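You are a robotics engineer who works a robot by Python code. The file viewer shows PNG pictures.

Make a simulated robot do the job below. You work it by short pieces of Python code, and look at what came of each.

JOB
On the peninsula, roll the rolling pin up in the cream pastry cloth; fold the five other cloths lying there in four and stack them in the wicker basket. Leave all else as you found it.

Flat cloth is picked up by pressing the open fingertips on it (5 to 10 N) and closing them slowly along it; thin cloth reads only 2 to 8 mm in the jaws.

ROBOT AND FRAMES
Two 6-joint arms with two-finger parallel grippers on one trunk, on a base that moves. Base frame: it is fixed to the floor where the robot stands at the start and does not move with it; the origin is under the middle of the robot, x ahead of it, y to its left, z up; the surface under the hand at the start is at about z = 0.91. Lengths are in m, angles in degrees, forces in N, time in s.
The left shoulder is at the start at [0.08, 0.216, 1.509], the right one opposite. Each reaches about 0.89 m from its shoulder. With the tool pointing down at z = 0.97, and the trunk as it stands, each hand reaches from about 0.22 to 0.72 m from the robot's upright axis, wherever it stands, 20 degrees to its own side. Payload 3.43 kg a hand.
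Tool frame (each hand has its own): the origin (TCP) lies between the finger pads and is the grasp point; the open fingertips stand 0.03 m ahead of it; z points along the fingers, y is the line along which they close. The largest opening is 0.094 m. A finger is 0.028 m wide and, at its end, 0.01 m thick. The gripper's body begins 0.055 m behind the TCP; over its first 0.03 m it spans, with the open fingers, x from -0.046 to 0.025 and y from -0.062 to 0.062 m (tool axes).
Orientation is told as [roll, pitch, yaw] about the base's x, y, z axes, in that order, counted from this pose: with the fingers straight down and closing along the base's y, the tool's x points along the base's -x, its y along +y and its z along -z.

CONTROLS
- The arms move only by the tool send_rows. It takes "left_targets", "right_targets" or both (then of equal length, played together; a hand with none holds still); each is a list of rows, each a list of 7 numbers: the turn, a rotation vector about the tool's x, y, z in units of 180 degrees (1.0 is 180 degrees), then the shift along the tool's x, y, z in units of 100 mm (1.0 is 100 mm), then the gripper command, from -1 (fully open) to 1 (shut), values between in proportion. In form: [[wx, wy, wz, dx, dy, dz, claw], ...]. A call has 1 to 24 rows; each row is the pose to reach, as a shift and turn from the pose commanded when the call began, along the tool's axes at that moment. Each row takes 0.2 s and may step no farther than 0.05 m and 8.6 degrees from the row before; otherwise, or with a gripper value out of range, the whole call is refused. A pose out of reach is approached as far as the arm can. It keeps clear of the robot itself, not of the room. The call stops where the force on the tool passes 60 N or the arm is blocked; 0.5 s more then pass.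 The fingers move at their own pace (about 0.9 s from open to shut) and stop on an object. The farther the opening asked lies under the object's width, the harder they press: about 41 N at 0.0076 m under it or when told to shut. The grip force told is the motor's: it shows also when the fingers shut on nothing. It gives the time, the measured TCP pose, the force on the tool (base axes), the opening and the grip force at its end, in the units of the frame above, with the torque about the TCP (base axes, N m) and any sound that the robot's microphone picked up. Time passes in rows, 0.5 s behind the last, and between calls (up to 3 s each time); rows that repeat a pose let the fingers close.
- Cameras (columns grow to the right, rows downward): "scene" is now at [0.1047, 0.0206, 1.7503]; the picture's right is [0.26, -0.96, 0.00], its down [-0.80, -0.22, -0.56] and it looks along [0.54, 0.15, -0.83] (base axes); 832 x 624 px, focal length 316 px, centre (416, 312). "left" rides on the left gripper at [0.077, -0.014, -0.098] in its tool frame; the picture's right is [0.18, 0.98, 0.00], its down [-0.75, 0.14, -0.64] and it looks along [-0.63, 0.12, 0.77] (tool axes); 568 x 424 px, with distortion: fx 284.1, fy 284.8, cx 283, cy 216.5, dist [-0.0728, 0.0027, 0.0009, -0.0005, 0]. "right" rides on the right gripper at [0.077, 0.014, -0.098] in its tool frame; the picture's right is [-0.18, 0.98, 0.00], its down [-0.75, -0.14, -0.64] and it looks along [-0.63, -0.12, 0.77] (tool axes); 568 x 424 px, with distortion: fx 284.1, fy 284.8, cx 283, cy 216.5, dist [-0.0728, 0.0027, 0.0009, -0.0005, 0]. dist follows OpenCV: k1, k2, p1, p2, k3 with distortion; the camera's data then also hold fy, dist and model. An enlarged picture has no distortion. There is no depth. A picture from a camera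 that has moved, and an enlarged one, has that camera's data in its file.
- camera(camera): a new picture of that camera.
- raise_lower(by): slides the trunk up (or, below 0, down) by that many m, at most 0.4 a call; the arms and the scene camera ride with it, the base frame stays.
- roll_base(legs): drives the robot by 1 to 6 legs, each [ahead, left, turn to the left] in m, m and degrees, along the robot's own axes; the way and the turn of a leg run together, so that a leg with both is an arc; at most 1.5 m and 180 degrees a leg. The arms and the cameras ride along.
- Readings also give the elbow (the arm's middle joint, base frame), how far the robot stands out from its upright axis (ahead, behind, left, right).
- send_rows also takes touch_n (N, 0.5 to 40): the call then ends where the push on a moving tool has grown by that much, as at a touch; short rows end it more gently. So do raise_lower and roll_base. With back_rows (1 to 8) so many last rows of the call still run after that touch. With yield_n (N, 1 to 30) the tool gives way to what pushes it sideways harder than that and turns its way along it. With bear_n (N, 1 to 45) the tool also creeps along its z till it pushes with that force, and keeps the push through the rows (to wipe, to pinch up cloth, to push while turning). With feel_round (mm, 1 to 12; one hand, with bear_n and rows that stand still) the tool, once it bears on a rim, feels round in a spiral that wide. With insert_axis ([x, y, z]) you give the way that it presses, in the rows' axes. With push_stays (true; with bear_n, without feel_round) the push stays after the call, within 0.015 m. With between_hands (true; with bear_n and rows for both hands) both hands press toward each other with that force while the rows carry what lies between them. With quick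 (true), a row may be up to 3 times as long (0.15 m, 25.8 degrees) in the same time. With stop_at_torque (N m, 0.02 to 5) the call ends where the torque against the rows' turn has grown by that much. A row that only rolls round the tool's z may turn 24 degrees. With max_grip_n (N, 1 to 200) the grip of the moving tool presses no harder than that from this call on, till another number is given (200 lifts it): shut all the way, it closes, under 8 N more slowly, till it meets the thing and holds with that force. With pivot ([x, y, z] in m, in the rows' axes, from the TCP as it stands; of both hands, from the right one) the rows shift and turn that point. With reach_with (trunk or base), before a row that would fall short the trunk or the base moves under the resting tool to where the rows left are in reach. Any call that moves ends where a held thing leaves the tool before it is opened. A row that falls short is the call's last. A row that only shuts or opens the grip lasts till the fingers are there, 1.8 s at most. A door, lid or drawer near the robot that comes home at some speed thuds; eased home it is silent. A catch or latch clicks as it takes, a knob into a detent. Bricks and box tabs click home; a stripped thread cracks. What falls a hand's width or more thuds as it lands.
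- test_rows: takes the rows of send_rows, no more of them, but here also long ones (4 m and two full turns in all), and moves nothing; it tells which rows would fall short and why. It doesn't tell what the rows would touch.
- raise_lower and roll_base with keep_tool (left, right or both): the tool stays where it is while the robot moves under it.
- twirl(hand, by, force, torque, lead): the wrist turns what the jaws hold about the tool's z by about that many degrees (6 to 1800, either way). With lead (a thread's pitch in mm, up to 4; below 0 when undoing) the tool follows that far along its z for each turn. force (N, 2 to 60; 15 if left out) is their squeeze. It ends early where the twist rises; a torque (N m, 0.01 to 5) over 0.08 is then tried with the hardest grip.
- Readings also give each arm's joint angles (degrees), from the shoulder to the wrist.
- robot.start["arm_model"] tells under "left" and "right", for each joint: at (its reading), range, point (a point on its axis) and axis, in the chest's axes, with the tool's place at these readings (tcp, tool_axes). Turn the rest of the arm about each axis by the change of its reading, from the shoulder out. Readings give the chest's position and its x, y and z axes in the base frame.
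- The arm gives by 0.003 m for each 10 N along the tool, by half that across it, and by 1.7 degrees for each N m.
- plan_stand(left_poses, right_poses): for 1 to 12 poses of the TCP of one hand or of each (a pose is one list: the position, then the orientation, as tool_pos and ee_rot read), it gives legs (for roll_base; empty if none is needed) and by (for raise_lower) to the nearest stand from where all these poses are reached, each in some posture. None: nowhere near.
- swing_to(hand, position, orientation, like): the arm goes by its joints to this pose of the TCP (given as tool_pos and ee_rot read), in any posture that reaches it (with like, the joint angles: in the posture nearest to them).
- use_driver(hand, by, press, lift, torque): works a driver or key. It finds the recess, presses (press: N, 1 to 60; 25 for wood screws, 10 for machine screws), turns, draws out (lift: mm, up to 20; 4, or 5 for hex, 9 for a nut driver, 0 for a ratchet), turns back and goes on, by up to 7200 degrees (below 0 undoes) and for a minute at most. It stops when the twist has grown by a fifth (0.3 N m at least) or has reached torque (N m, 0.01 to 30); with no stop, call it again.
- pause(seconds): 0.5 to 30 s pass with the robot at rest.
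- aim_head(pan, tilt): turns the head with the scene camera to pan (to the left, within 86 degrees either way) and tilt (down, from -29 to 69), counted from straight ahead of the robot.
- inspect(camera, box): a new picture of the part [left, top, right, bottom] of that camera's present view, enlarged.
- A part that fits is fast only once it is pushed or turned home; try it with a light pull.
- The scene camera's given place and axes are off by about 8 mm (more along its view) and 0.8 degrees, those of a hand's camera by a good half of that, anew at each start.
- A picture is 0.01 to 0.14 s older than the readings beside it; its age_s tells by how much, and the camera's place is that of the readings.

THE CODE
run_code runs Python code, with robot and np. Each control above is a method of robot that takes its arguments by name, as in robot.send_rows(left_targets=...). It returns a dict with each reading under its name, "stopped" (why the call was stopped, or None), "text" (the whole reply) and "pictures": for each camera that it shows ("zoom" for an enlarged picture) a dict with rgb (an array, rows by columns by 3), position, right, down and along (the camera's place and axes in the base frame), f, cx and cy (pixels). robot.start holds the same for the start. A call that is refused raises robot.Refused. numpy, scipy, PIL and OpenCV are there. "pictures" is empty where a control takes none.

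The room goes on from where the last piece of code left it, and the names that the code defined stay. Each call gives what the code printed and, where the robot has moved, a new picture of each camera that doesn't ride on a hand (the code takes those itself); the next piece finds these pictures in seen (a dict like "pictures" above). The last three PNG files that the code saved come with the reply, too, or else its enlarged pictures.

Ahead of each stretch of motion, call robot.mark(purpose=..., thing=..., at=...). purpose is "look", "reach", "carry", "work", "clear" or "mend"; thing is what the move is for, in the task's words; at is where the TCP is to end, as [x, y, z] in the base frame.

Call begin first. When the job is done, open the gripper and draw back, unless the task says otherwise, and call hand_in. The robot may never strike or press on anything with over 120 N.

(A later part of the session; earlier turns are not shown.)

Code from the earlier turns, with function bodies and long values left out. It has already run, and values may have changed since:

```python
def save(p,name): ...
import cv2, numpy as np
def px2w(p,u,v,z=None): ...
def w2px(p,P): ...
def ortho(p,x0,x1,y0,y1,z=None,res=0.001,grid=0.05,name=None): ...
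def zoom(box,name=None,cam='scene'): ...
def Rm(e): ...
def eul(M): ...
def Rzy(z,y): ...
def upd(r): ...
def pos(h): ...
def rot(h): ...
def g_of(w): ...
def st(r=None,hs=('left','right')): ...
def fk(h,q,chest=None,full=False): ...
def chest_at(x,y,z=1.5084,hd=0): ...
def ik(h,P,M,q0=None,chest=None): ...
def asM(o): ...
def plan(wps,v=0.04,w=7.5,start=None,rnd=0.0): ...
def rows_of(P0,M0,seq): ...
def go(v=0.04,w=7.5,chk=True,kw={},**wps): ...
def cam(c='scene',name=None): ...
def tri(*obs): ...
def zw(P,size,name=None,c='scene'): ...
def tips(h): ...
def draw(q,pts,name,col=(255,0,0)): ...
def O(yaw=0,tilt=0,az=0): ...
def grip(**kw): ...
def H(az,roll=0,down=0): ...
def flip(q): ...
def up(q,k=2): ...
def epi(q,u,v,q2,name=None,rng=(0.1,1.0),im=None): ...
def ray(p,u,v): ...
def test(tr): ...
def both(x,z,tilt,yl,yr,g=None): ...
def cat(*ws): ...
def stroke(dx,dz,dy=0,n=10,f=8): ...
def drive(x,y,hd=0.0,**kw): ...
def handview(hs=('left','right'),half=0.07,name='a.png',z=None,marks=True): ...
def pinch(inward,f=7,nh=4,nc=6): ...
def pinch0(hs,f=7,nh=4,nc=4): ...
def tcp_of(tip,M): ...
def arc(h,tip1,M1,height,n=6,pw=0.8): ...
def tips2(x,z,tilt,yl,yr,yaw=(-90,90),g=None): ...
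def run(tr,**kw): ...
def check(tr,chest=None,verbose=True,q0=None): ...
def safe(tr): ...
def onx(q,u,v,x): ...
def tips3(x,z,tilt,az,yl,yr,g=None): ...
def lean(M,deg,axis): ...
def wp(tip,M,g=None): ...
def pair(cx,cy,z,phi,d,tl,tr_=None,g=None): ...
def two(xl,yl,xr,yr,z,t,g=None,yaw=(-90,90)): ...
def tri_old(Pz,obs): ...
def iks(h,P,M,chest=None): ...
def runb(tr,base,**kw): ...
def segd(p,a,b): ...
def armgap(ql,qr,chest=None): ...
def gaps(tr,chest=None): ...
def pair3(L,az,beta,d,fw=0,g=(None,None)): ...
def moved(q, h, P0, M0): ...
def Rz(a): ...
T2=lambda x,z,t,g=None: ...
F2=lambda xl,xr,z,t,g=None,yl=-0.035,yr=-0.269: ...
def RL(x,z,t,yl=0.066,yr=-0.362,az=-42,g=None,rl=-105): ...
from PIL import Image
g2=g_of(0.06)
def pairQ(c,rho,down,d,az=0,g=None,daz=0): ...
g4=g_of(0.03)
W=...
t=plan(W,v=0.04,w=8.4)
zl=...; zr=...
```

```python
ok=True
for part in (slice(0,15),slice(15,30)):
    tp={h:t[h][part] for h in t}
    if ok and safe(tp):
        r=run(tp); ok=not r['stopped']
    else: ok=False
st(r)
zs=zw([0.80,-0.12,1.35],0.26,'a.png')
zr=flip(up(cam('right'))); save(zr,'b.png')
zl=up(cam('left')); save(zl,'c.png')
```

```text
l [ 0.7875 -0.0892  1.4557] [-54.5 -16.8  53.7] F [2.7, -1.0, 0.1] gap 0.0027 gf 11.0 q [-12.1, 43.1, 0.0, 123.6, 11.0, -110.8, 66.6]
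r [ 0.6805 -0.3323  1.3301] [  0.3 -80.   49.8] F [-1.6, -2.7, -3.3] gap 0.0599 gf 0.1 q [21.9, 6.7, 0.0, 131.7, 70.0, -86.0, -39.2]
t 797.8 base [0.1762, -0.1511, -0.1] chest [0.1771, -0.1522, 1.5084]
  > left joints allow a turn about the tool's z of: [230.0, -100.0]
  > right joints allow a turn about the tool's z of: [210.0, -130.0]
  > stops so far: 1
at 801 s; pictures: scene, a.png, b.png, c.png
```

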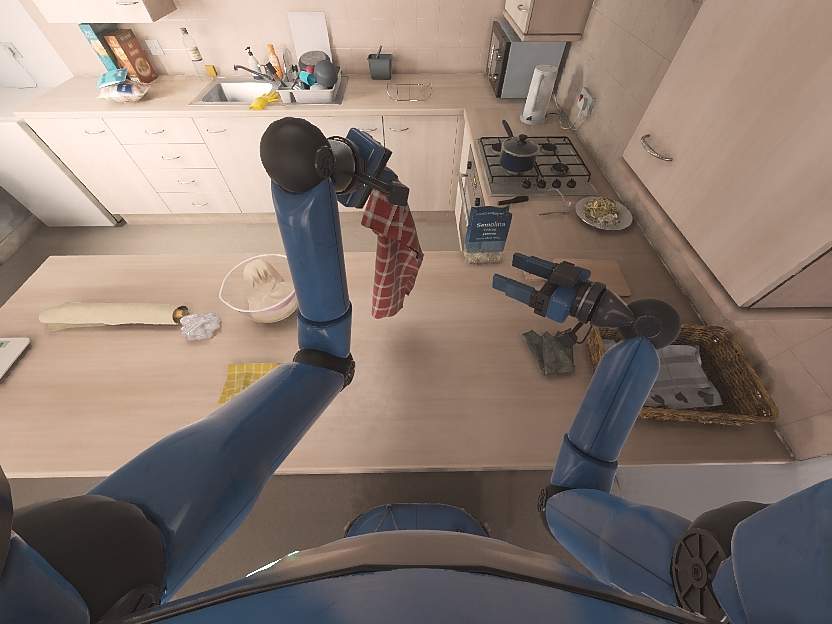

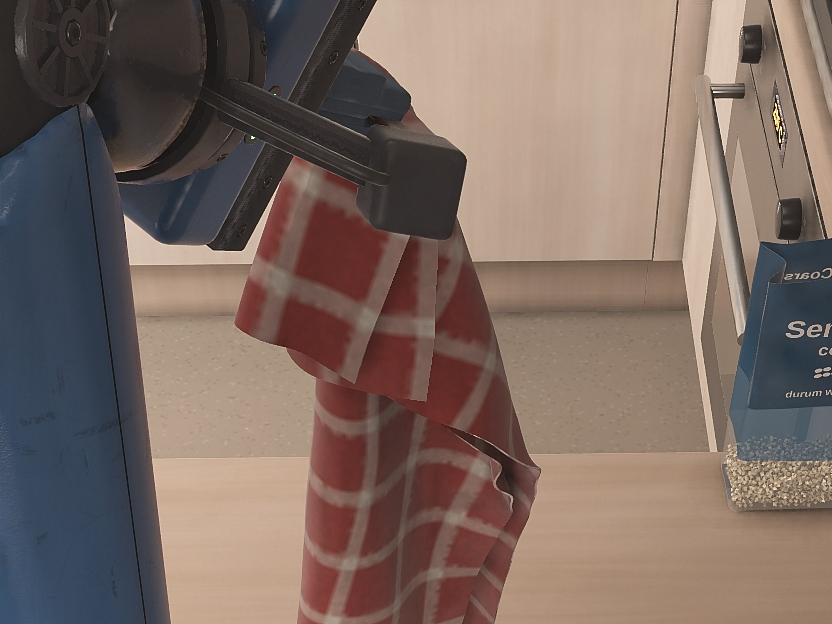

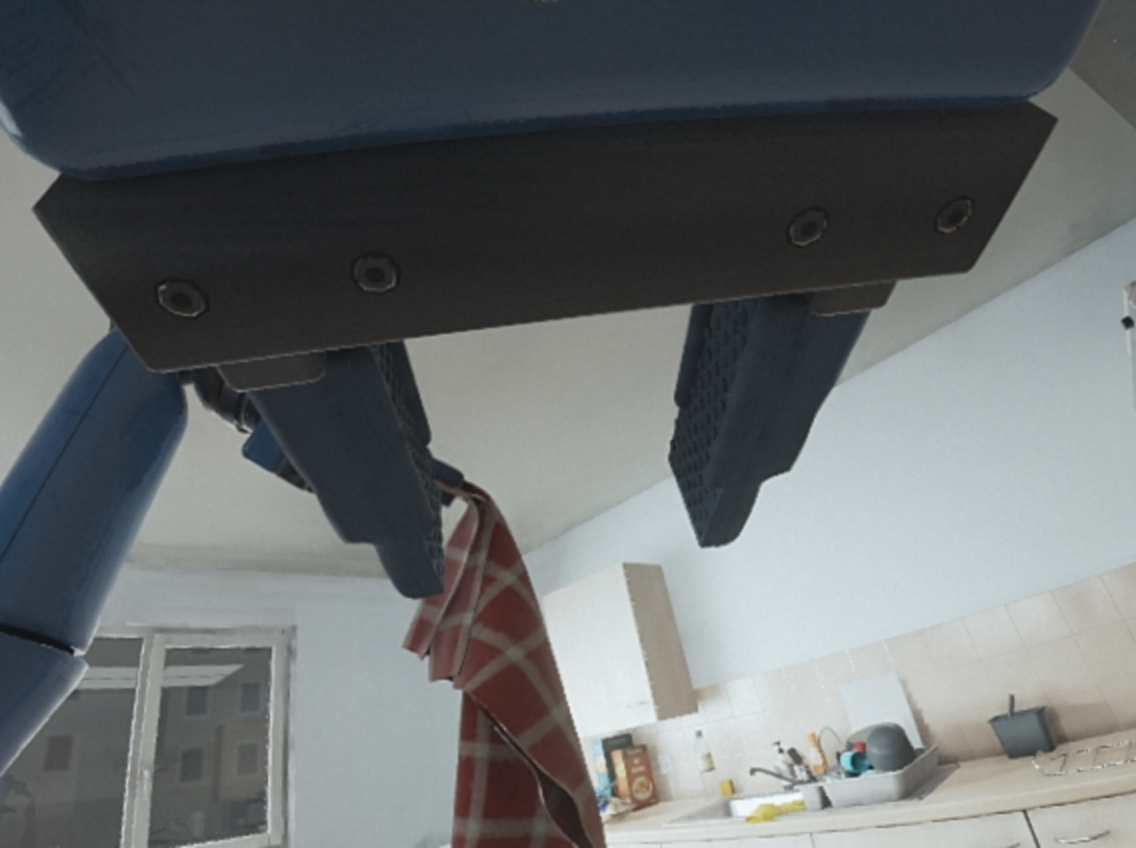

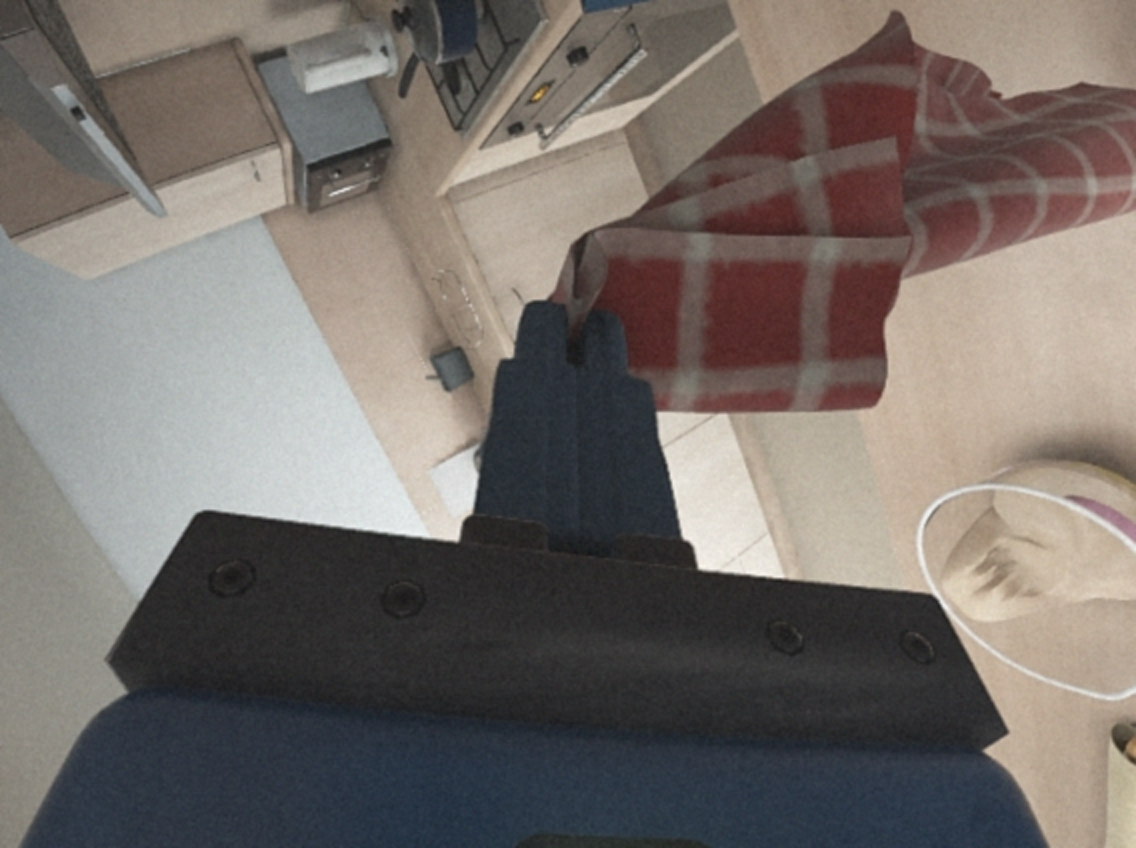

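```python
zs=zw([0.78,-0.11,1.35],0.16,'a.png')
zr=flip(zoom([290,50,400,132],None,'right')); save(zr,'b.png')
zl=zoom([340,20,520,155],'c.png','left')
```

```text
at 804 s; pictures: a.png, b.png, c.png
```

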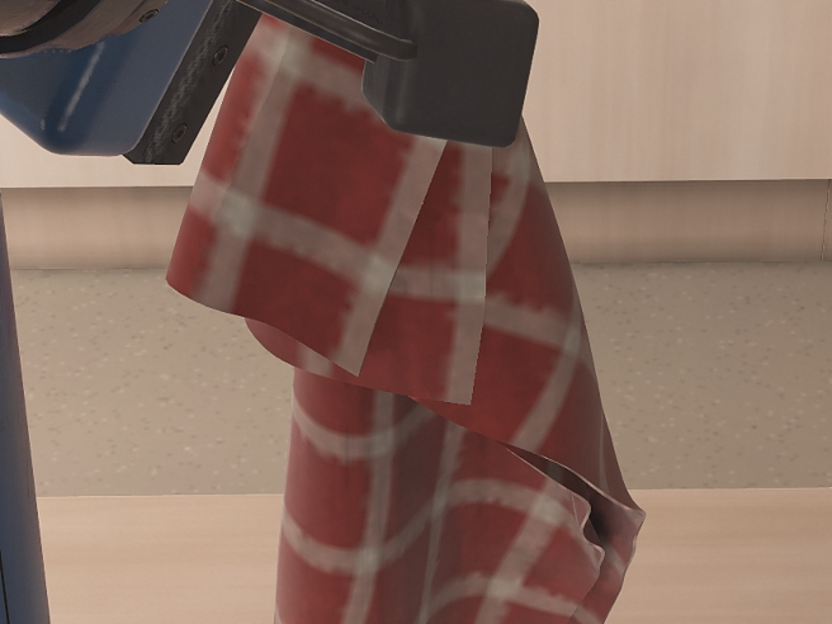

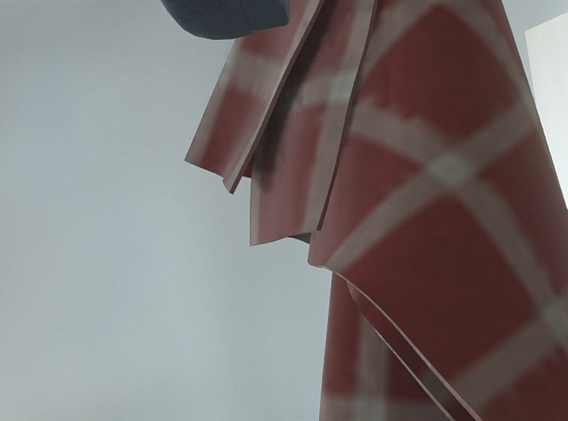

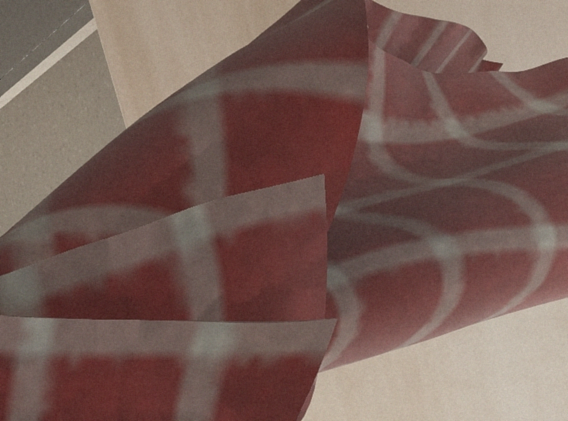

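```python
A=tri((zs,358,376),(zr,232,193),(zl,335,320)); B=tri((zs,471,404),(zr,320,230),(zl,325,176))
print('A',A); print('B',B)
print('A r-l',tri((zr,232,193),(zl,335,320)),'B r-l',tri((zr,320,230),(zl,325,176)))
print('A hem stripe',tri((zs,390,281),(zr,281,91),(zl,208,321)))
print('B hem stripe',tri((zs,485,287),(zr,352,97),(zl,186,209)))
print('A fold',tri((zs,167,281),(zr,185,160)))
print('B fold',tri((zs,246,320),(zr,251,245)))
print('body flute',tri((zs,410,397),(zr,310,264)))
```

```text
A (array([ 0.7838, -0.0875,  1.3262]), [0.0046, 0.0041, 0.0034])
B (array([ 0.7892, -0.1165,  1.3118]), [0.0049, 0.0039, 0.0034])
A r-l (array([ 0.7846, -0.0835,  1.3254]), [0.0023, 0.0023]) B r-l (array([ 0.7899, -0.1126,  1.3111]), [0.0021, 0.0021])
A hem stripe (array([ 0.7947, -0.0971,  1.3487]), [0.0045, 0.0054, 0.0038])
B hem stripe (array([ 0.7999, -0.1209,  1.3415]), [0.0052, 0.0058, 0.0033])
A fold (array([ 0.7961, -0.0408,  1.3439]), [0.0044, 0.0044])
B fold (array([ 0.8072, -0.057 ,  1.3199]), [0.0063, 0.0063])
body flute (array([ 0.7943, -0.1024,  1.307 ]), [0.0039, 0.0039])
at 804 s; pictures: none, as the robot has not moved
```

```python
def nrm(v): v=np.array(v,float); return v/np.linalg.norm(v)
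A0=np.array([0.7846,-0.0845,1.3256])
e1=nrm([0.012,0.044,0.018]); n_=nrm(np.cross(e1,[0.011,-0.010,0.0225])); e2=np.cross(n_,e1); print(e1,e2,n_)
zt=nrm(e1*np.cos(np.radians(10))+n_*np.sin(np.radians(10))); xt=-e2; yt=np.cross(zt,xt); Mg=np.c_[xt,yt,zt]
print(np.round(Mg,2), np.linalg.det(Mg))
g35=g_of(0.035)
pre=A0+e1*(-0.06)+e2*0.012+n_*(-0.03)
W=dict(right=[wp(pre-zt*0.05+[-0.01,0,0],Mg,g35),wp(pre,Mg,g35)])
t=plan(W,v=[0.035,0.02],w=7)
tb=dict(t,left=[(pos('left'),rot('left'),1.0)]*len(t['right']))
print(np.round(min(gaps(tb)),3),check(t), 'left cam',np.round(pos('left')+rot('left')@[0.077,-0.014,-0.098],3))
robot.mark(purpose='reach',thing='red check cloth',at=[float(x) for x in A0])
if safe(t):
    r=run(t); st(r,['right'])
    zr=flip(zoom([150,20,450,245],None,'right')); save(zr,'b.png')
    zl=zoom([300,0,568,200],'c.png','left')
    zs=zw([0.78,-0.11,1.33],0.18,'a.png')
```

```text
[0.2447 0.8974 0.3671] [ 0.391  -0.4378  0.8096] [ 0.8873 -0.0546 -0.458 ]
[[-0.39 -0.83  0.4 ]
 [ 0.44  0.21  0.87]
 [-0.81  0.51  0.28]] 1.0
check right 10 rows err 0.0000 jump 5 elbow z 1.15 end q [ -3.  10.   0. 106.  94. -59. -37.] 
0.271 True left cam [ 0.674 -0.122  1.499]
r [ 0.7363 -0.1685  1.3188] [118.7 -54.2 -48.4] F [-1.7, -4.2, -1.6] gap 0.0349 gf 0.0 q [-3.1, 9.5, 0.0, 106.2, 94.1, -58.7, -37.2]
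t 806.9 base [0.1762, -0.1511, -0.1] chest [0.177, -0.1522, 1.5084]
  > right joints allow a turn about the tool's z of: [210.0, -130.0]
  > stops so far: 1
at 807 s; pictures: scene, b.png, c.png, a.png
```

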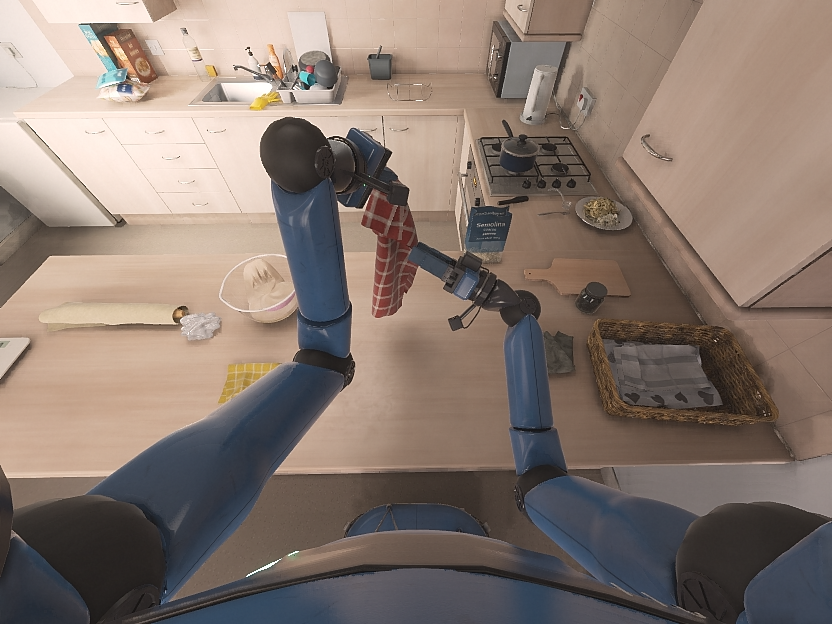

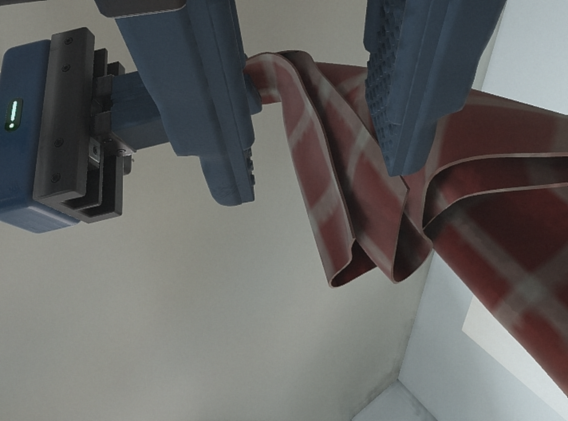

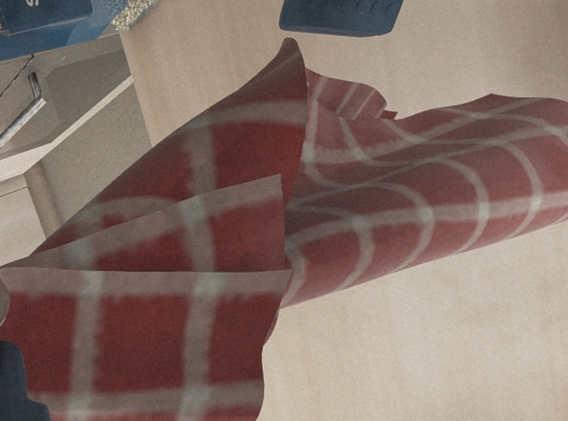

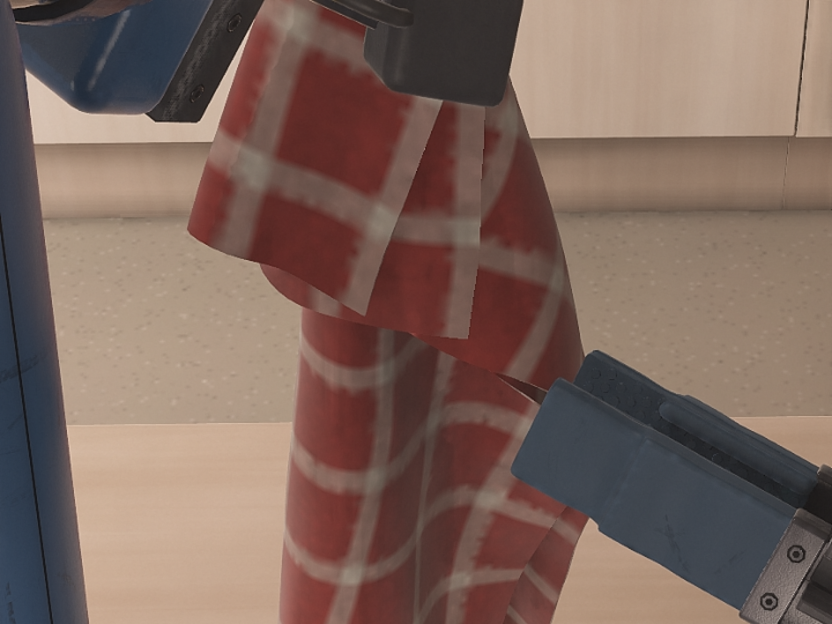

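```python
A1,e_=tri((zr,354,238),(zl,292,269)); B1,f_=tri((zr,408,190),(zl,281,174)); print(A1,e_,B1,f_)
print('3 views',tri((zr,354,238),(zl,292,269),(zs,366,316)))
P,M=pos('right'),rot('right')
def onray(q,u,v,Pt):
    o,dv=ray(q,u,v); return o+dv*((Pt-o)@dv)
A1=onray(zr,354,238,A1); B1=onray(zr,408,190,B1)
print('tool A',np.round((A1-P)@M,4),'tool B',np.round((B1-P)@M,4))
# finger marks for a calibration check
im=zr['rgb'].copy()
for p_ in tips('right'):
    u,v=w2px(zr,p_); cv2.circle(im,(int(u),int(v)),2,(255,255,0),-1)
for s in np.arange(0,0.05,0.01):
    for ee,c in ((e1,(0,255,0)),(e2,(0,255,255))):
        u,v=w2px(zr,A1+ee*s); cv2.circle(im,(int(u),int(v)),2,c,-1)
Image.fromarray(cv2.resize(im,None,fx=2,fy=2)).save('b.png')
```

```text
[ 0.7814 -0.0851  1.3291] [0.0028, 0.0028] [ 0.7879 -0.1139  1.3155] [0.0025, 0.0025]
3 views (array([ 0.7807, -0.0889,  1.329 ]), [0.0051, 0.0029, 0.0055])
tool A [ 0.0127 -0.0129  0.0946] tool B [ 0.0085 -0.0319  0.0684]
at 807 s; pictures: b.png
```

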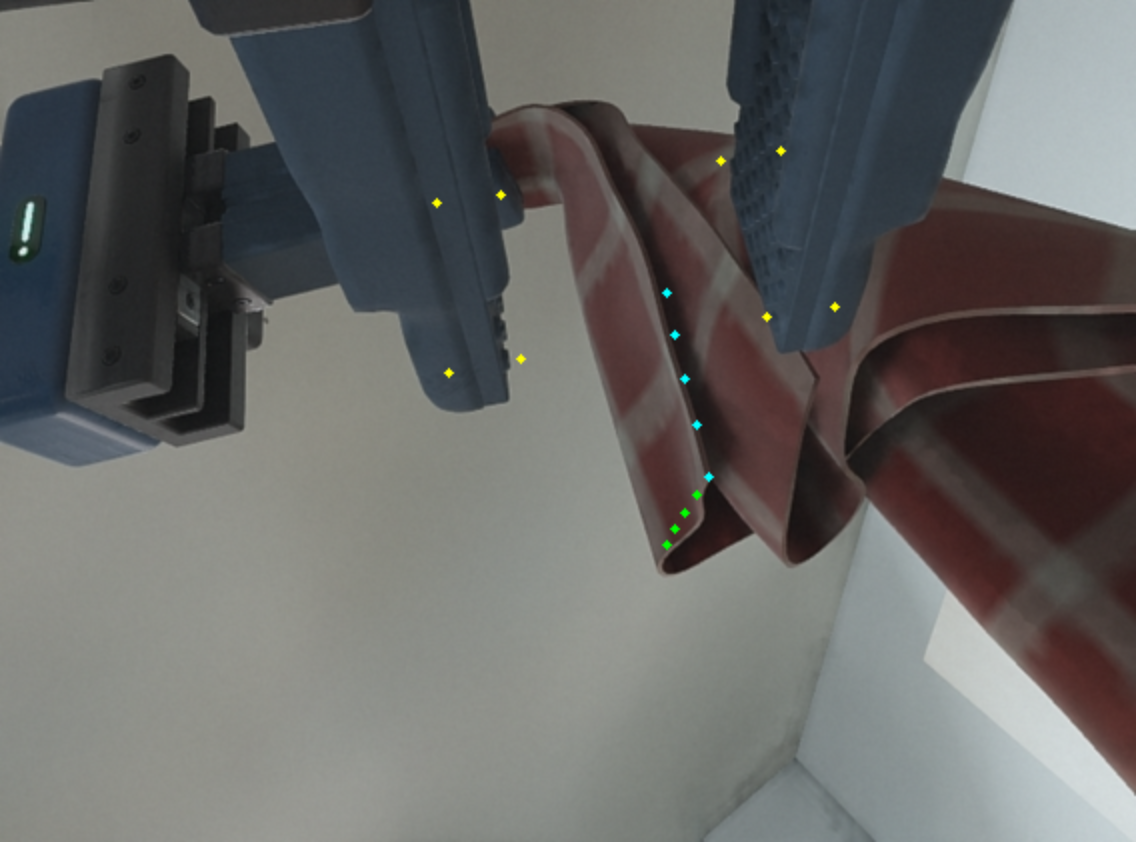

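```python
t=plan(dict(right=[(P+M@[0.0,-0.001,0.092],M,g35)]),v=0.016)
if safe(t):
    r=run(t)
    zr=flip(zoom([150,20,450,245],None,'right')); save(zr,'b.png')
    st(r,['right'])
```

```text
r [ 0.7745 -0.0879  1.3439] [118.7 -54.2 -48.4] F [-2.3, -2.8, -2.3] gap 0.0349 gf 0.2 q [-13.1, 18.1, 0.0, 98.9, 88.9, -49.6, -35.9]
t 808.7 base [0.1762, -0.1511, -0.1] chest [0.1775, -0.1518, 1.5084]
  > right joints allow a turn about the tool's z of: [200.0, -130.0]
  > stops so far: 1
at 810 s; pictures: scene, b.png
```

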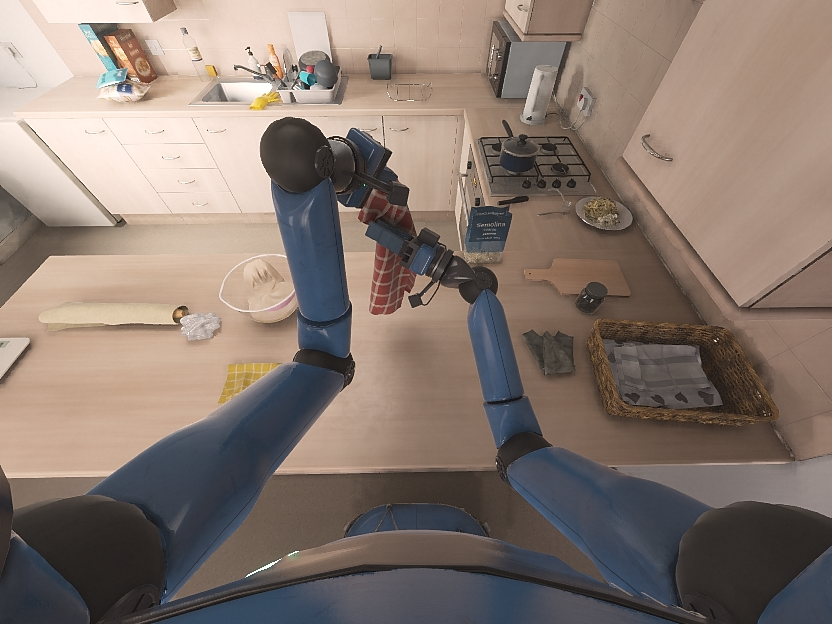

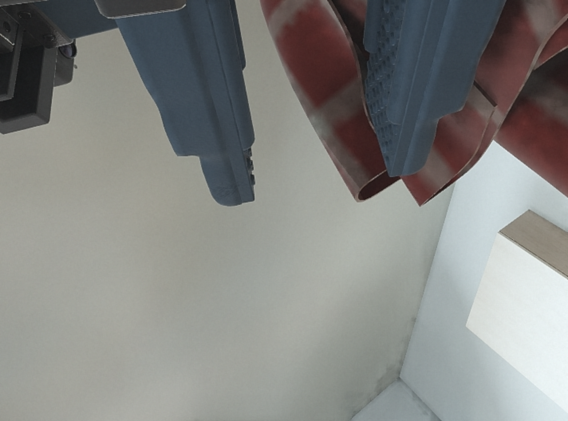

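```python
zl=zoom([300,30,568,230],'c.png','left'); zs=zw([0.78,-0.08,1.35],0.15,'a.png')
zr=flip(zoom([220,100,360,205],None,'right')); save(zr,'b.png')
```

```text
at 811 s; pictures: c.png, a.png, b.png
```

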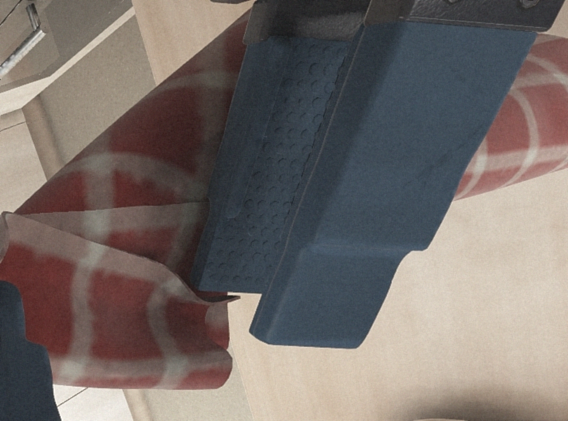

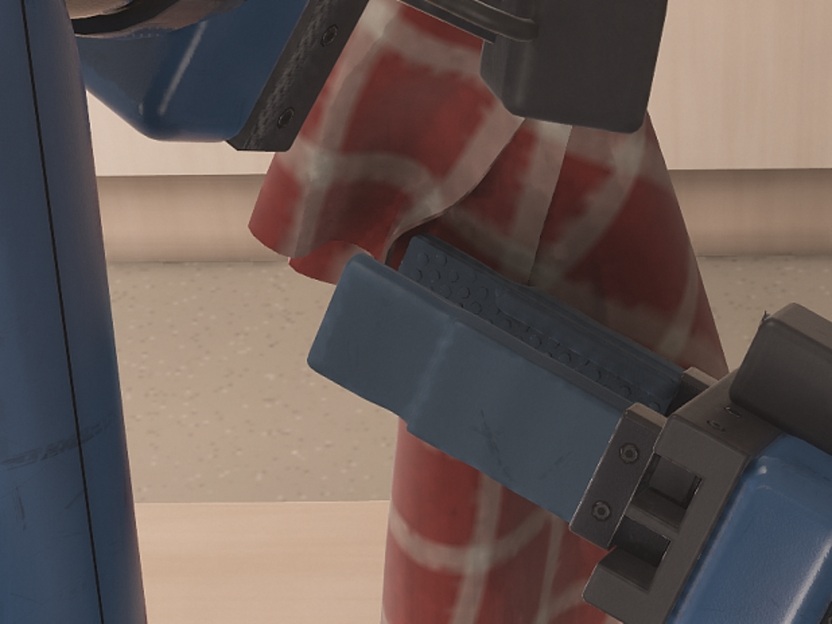

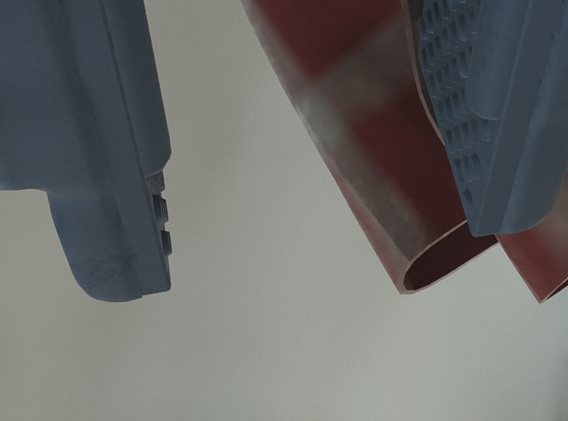

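```python
robot.mark(purpose='mend',thing='red check cloth',at=[float(x) for x in A0])
P2,M2=pos('right'),rot('right')
t=plan(dict(right=[(P2+M2@[0.0,-0.012,-0.034],M2,g35)]),v=0.012)
r=run(t)
zl=zoom([300,30,568,230],'c.png','left'); zs=zw([0.78,-0.08,1.35],0.15,'a.png')
zr=flip(zoom([150,20,450,245],None,'right')); save(zr,'b.png')
```

```text
at 813 s; pictures: scene, c.png, a.png, b.png
```

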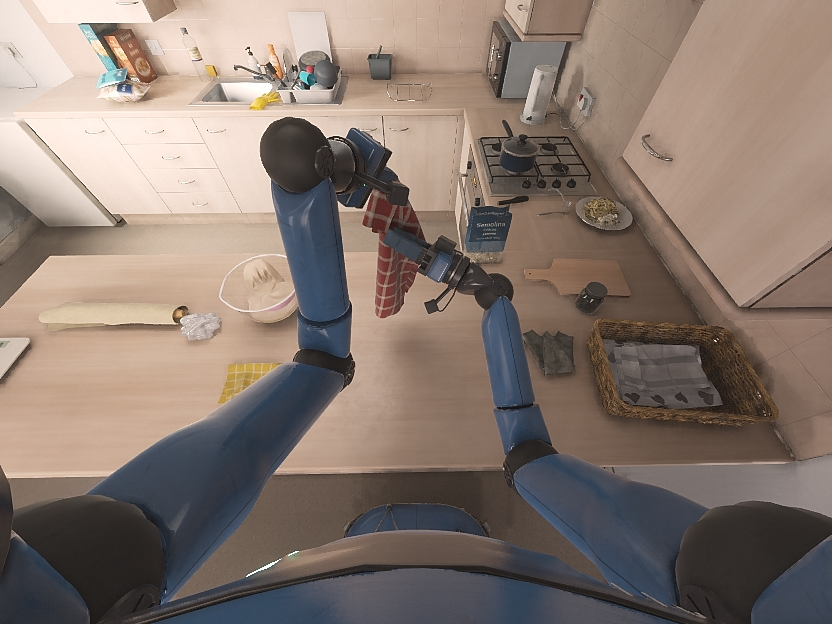

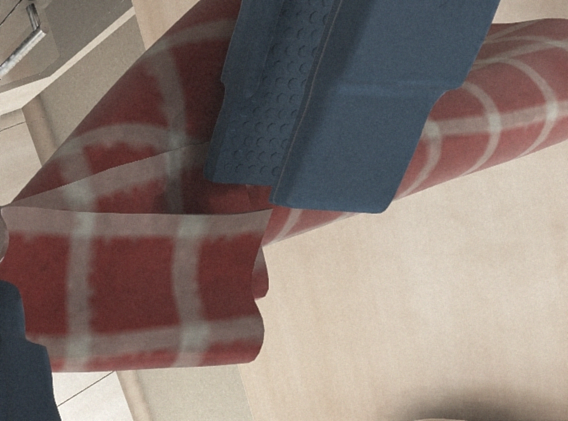

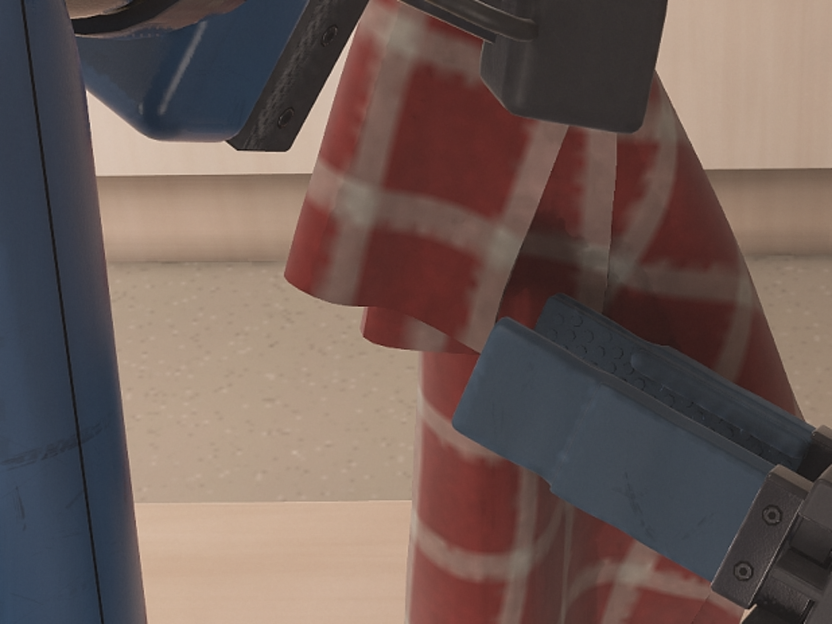

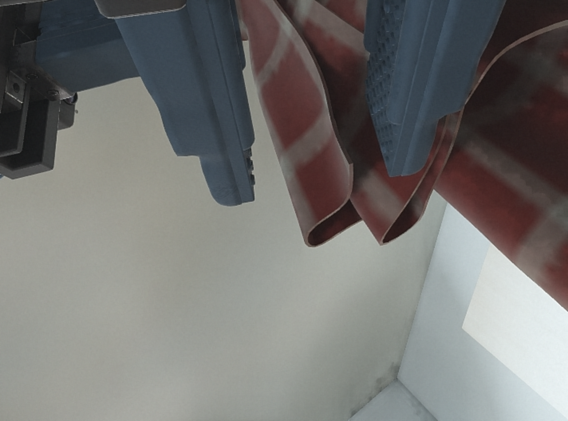

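```python
A2,e_=tri((zr,351,165),(zl,270,208)); A2=onray(zr,351,165,A2)
P2,M2=pos('right'),rot('right'); a=(A2-P2)@M2; print(np.round(a,4),e_)
robot.mark(purpose='reach',thing='red check cloth',at=[float(x) for x in A2])
t=plan(dict(right=[(P2+M2@[np.clip(a[0]-0.010,-0.008,0.008),-0.003,np.clip(a[2]+0.002,0.02,0.05)],M2,g35)]),v=0.011)
r=run(t)
zl=zoom([300,30,568,230],'c.png','left'); zs=zw([0.78,-0.08,1.35],0.15,'a.png')
zr=flip(zoom([150,20,450,245],None,'right')); save(zr,'b.png')
```

```text
[ 0.0096 -0.0094  0.0404] [0.0027, 0.0027]
at 816 s; pictures: scene, c.png, a.png, b.png
```

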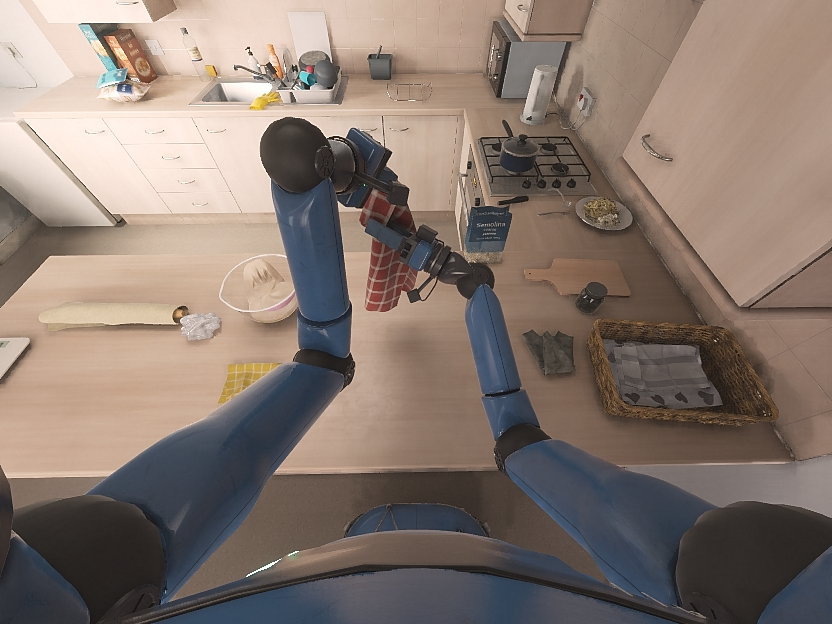

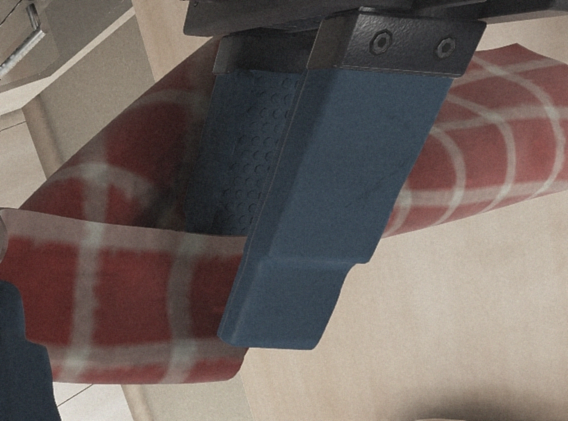

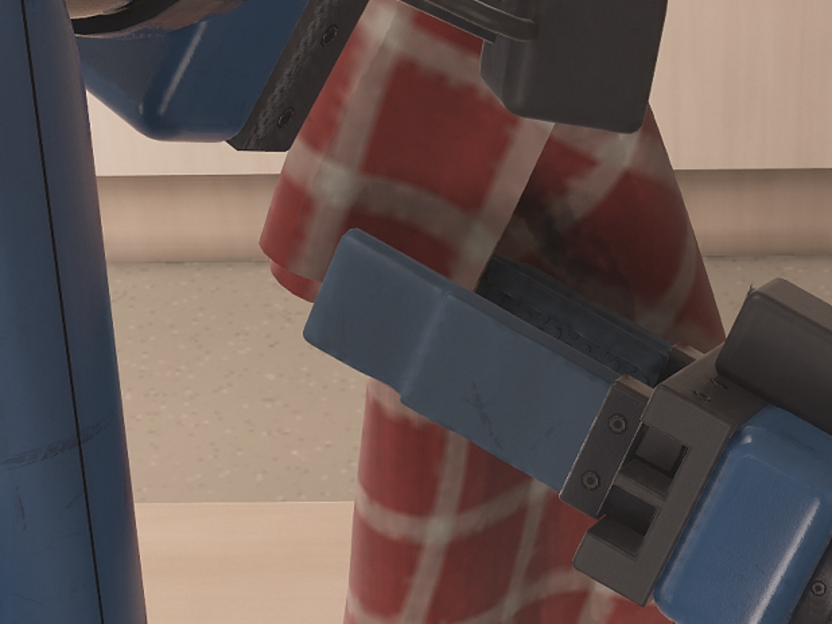

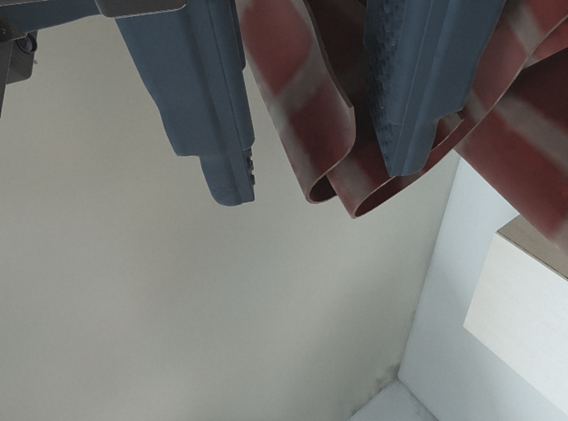

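```python
r=grip(right=1.0); st(r,['right'])
Pl,Ml=pos('left'),rot('left'); Pr,Mr=pos('right'),rot('right')
W=dict(left=[(Pl+[0,0,0.003],Ml,g4),(Pl-Ml[:,2]*0.03+[0,0.06,0.0],H(-28,60,28),g4),wp([0.76,0.08,1.36],H(-40,30,18),g2),wp([0.68,0.06,1.24],H(-52,0,10),g2)],
       right=[(Pr+[0,-0.003,0],Mr,1.0),(Pr+[0,-0.05,0.01],H(60,-22,0),1.0),wp([0.80,-0.17,1.44],H(45,25,28),1.0),wp([0.80,-0.17,1.49],H(35,90,28),1.0)])
t=plan(W,v=[0.001,0.025,0.035,0.035],w=8)
t['left']=[(P_,M_,g4) for P_,M_,g in t['left'][:3]]+t['left'][3:]
print(len(t['left']),np.round(gaps(t),2),check(t))
```

```text
r [ 0.79   -0.0847  1.3396] [118.6 -54.2 -48.4] F [-3.7, -3.8, -0.9] gap 0.0045 gf 41.4 q [-13.1, 20.3, 0.0, 94.9, 90.4, -49.6, -38.3]
t 816.9 base [0.1762, -0.1511, -0.1] chest [0.1773, -0.152, 1.5084]
  > left_mean force: [2.93, 1.04, 0.59]
  > right_mean force: [-2.27, -4.15, -1.18]
  > right joints allow a turn about the tool's z of: [210.0, -130.0]
  > stops so far: 1
check left 22 rows err 0.0000 jump 9 elbow z 1.15 end q [ 33.   1.   0. 121.  79. -91. -58.] 
check right 22 rows err 0.0000 jump 7 elbow z 1.18 end q [ -12.   48.    0.  123.   21. -109.  -94.] 
22 [0.21 0.21 0.21 0.22 0.24 0.26 0.28 0.28 0.29 0.3  0.32 0.35 0.37 0.4
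 0.41 0.41 0.42 0.43 0.44 0.45 0.46 0.46] True
at 817 s; pictures: scene
```

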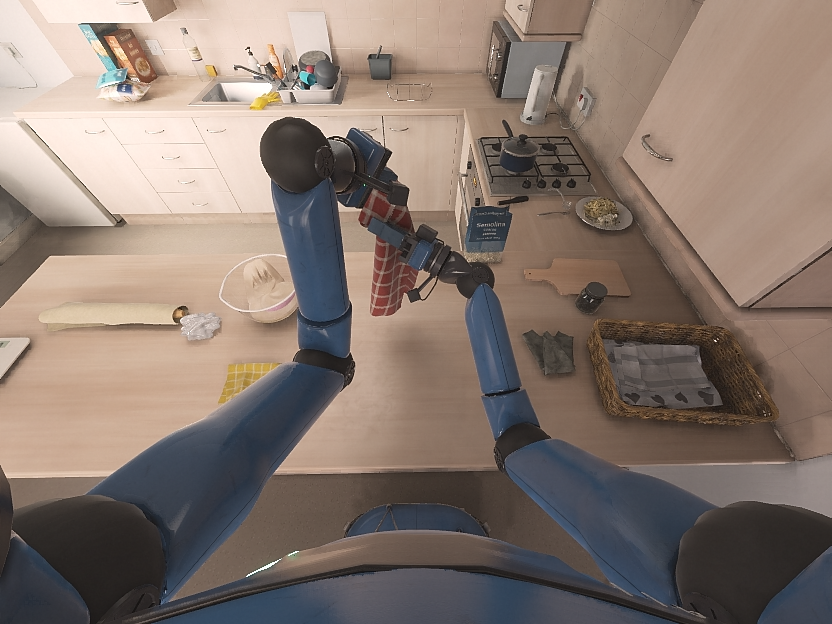

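```python
zr=flip(zoom([180,60,420,240],None,'right')); save(zr,'c.png')
robot.mark(purpose='work',thing='red check cloth',at=[0.78,-0.185,1.50])
if safe(t):
    r=run(t); st(r)
```

```text
l [0.6611 0.0837 1.2464] [ -1.1 -80.  -50.8] F [5.8, -0.9, 1.7] gap 0.0599 gf 0.2 q [32.9, 0.8, 0.0, 120.9, 78.7, -90.7, -57.7]
r [ 0.7778 -0.1857  1.5034] [-62.1   0.1 125. ] F [-0.7, -1.1, -3.1] gap 0.0045 gf 40.4 q [-12.0, 47.7, 0.0, 123.0, 21.5, -109.2, -93.9]
t 826.9 base [0.1761, -0.1511, -0.1] chest [0.177, -0.1523, 1.5084]
  > left joints allow a turn about the tool's z of: [110.0, -230.0]
  > right joints allow a turn about the tool's z of: [260.0, -70.0]
  > stops so far: 1
at 827 s; pictures: scene, c.png
```

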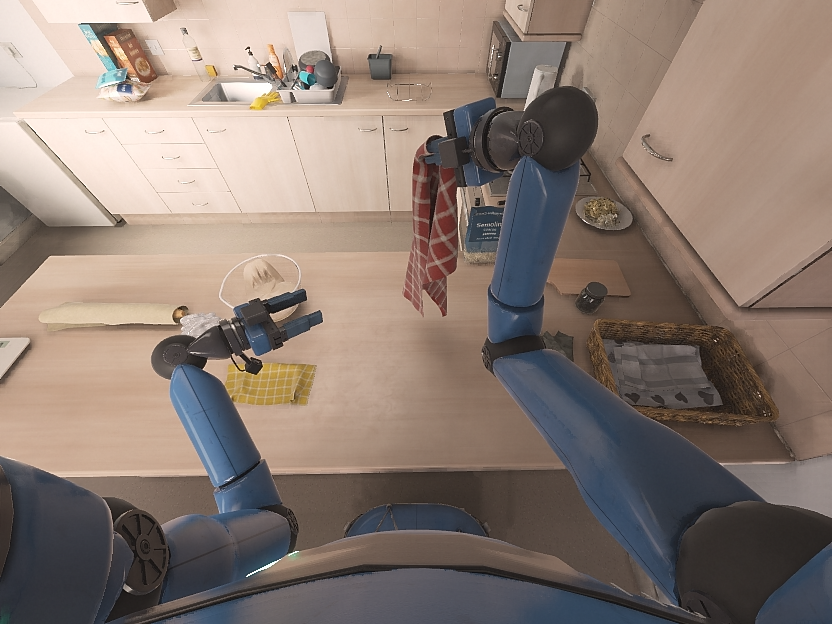

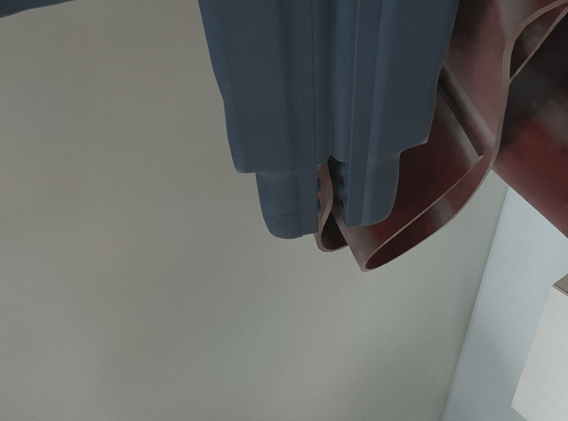

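```python
zs=zw([0.80,-0.16,1.28],0.42,'a.png')
zl=flip(up(cam('left'))); save(zl,'b.png')
zr=up(cam('right')); save(zr,'c.png')
```

```text
at 832 s; pictures: a.png, b.png, c.png
```

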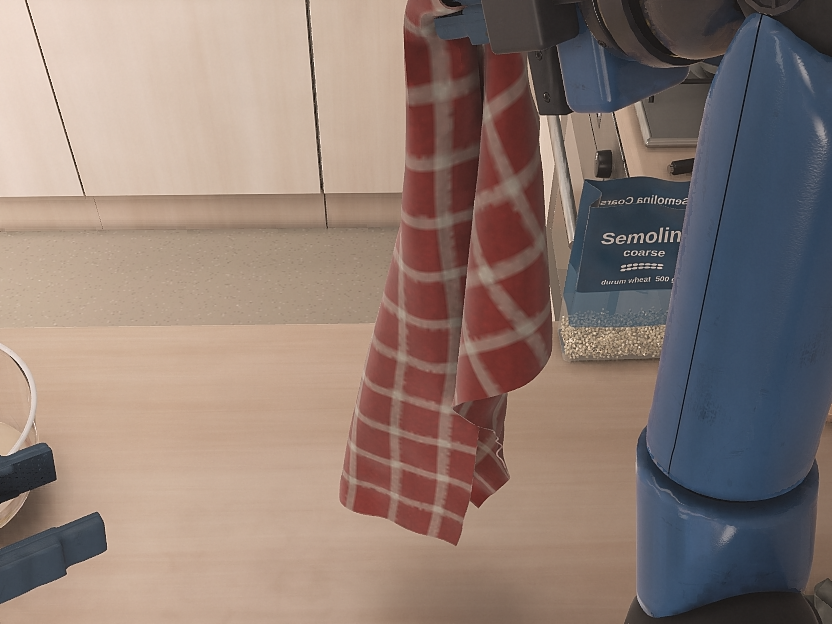

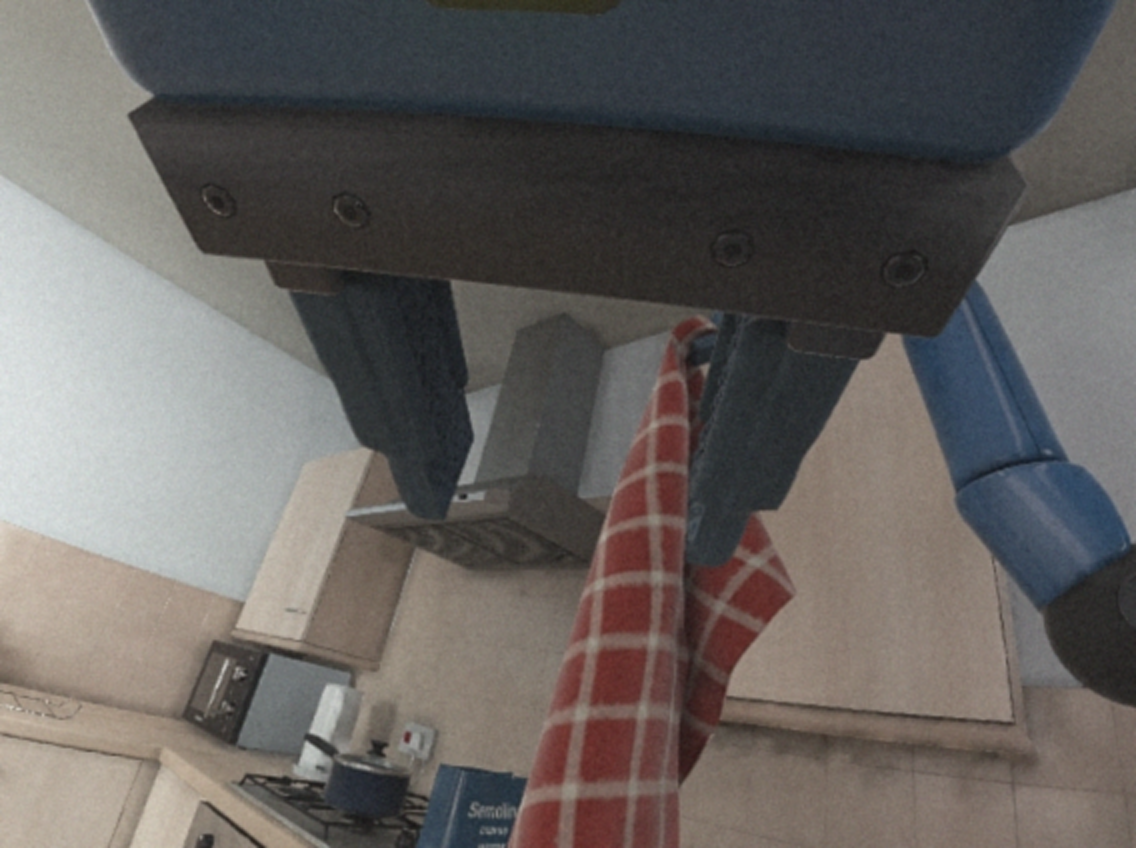

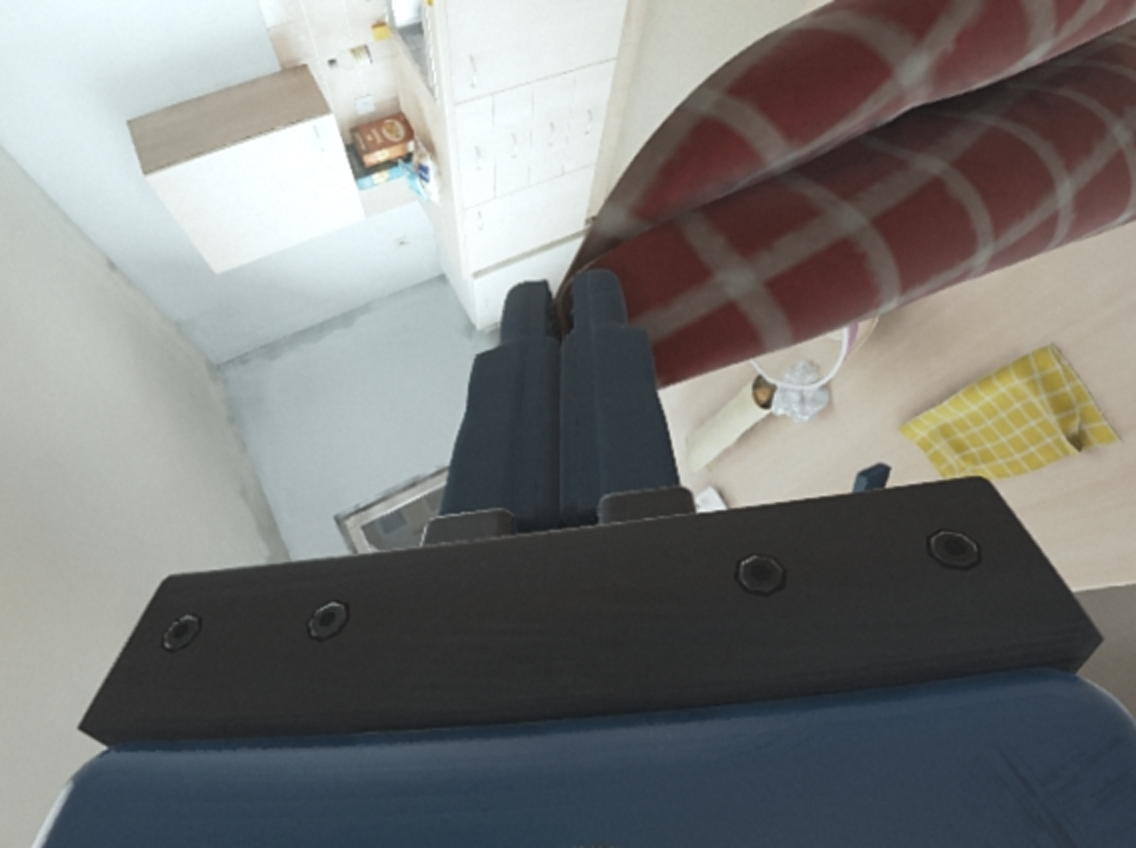

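```python
zs=zw([0.80,-0.19,1.22],0.2,'a.png')
zl=flip(zoom([120,0,320,190],None,'left')); save(up(zl),'b.png')
zs2=zw([0.80,-0.18,1.43],0.2,'c.png')
```

```text
at 838 s; pictures: a.png, b.png, c.png
```

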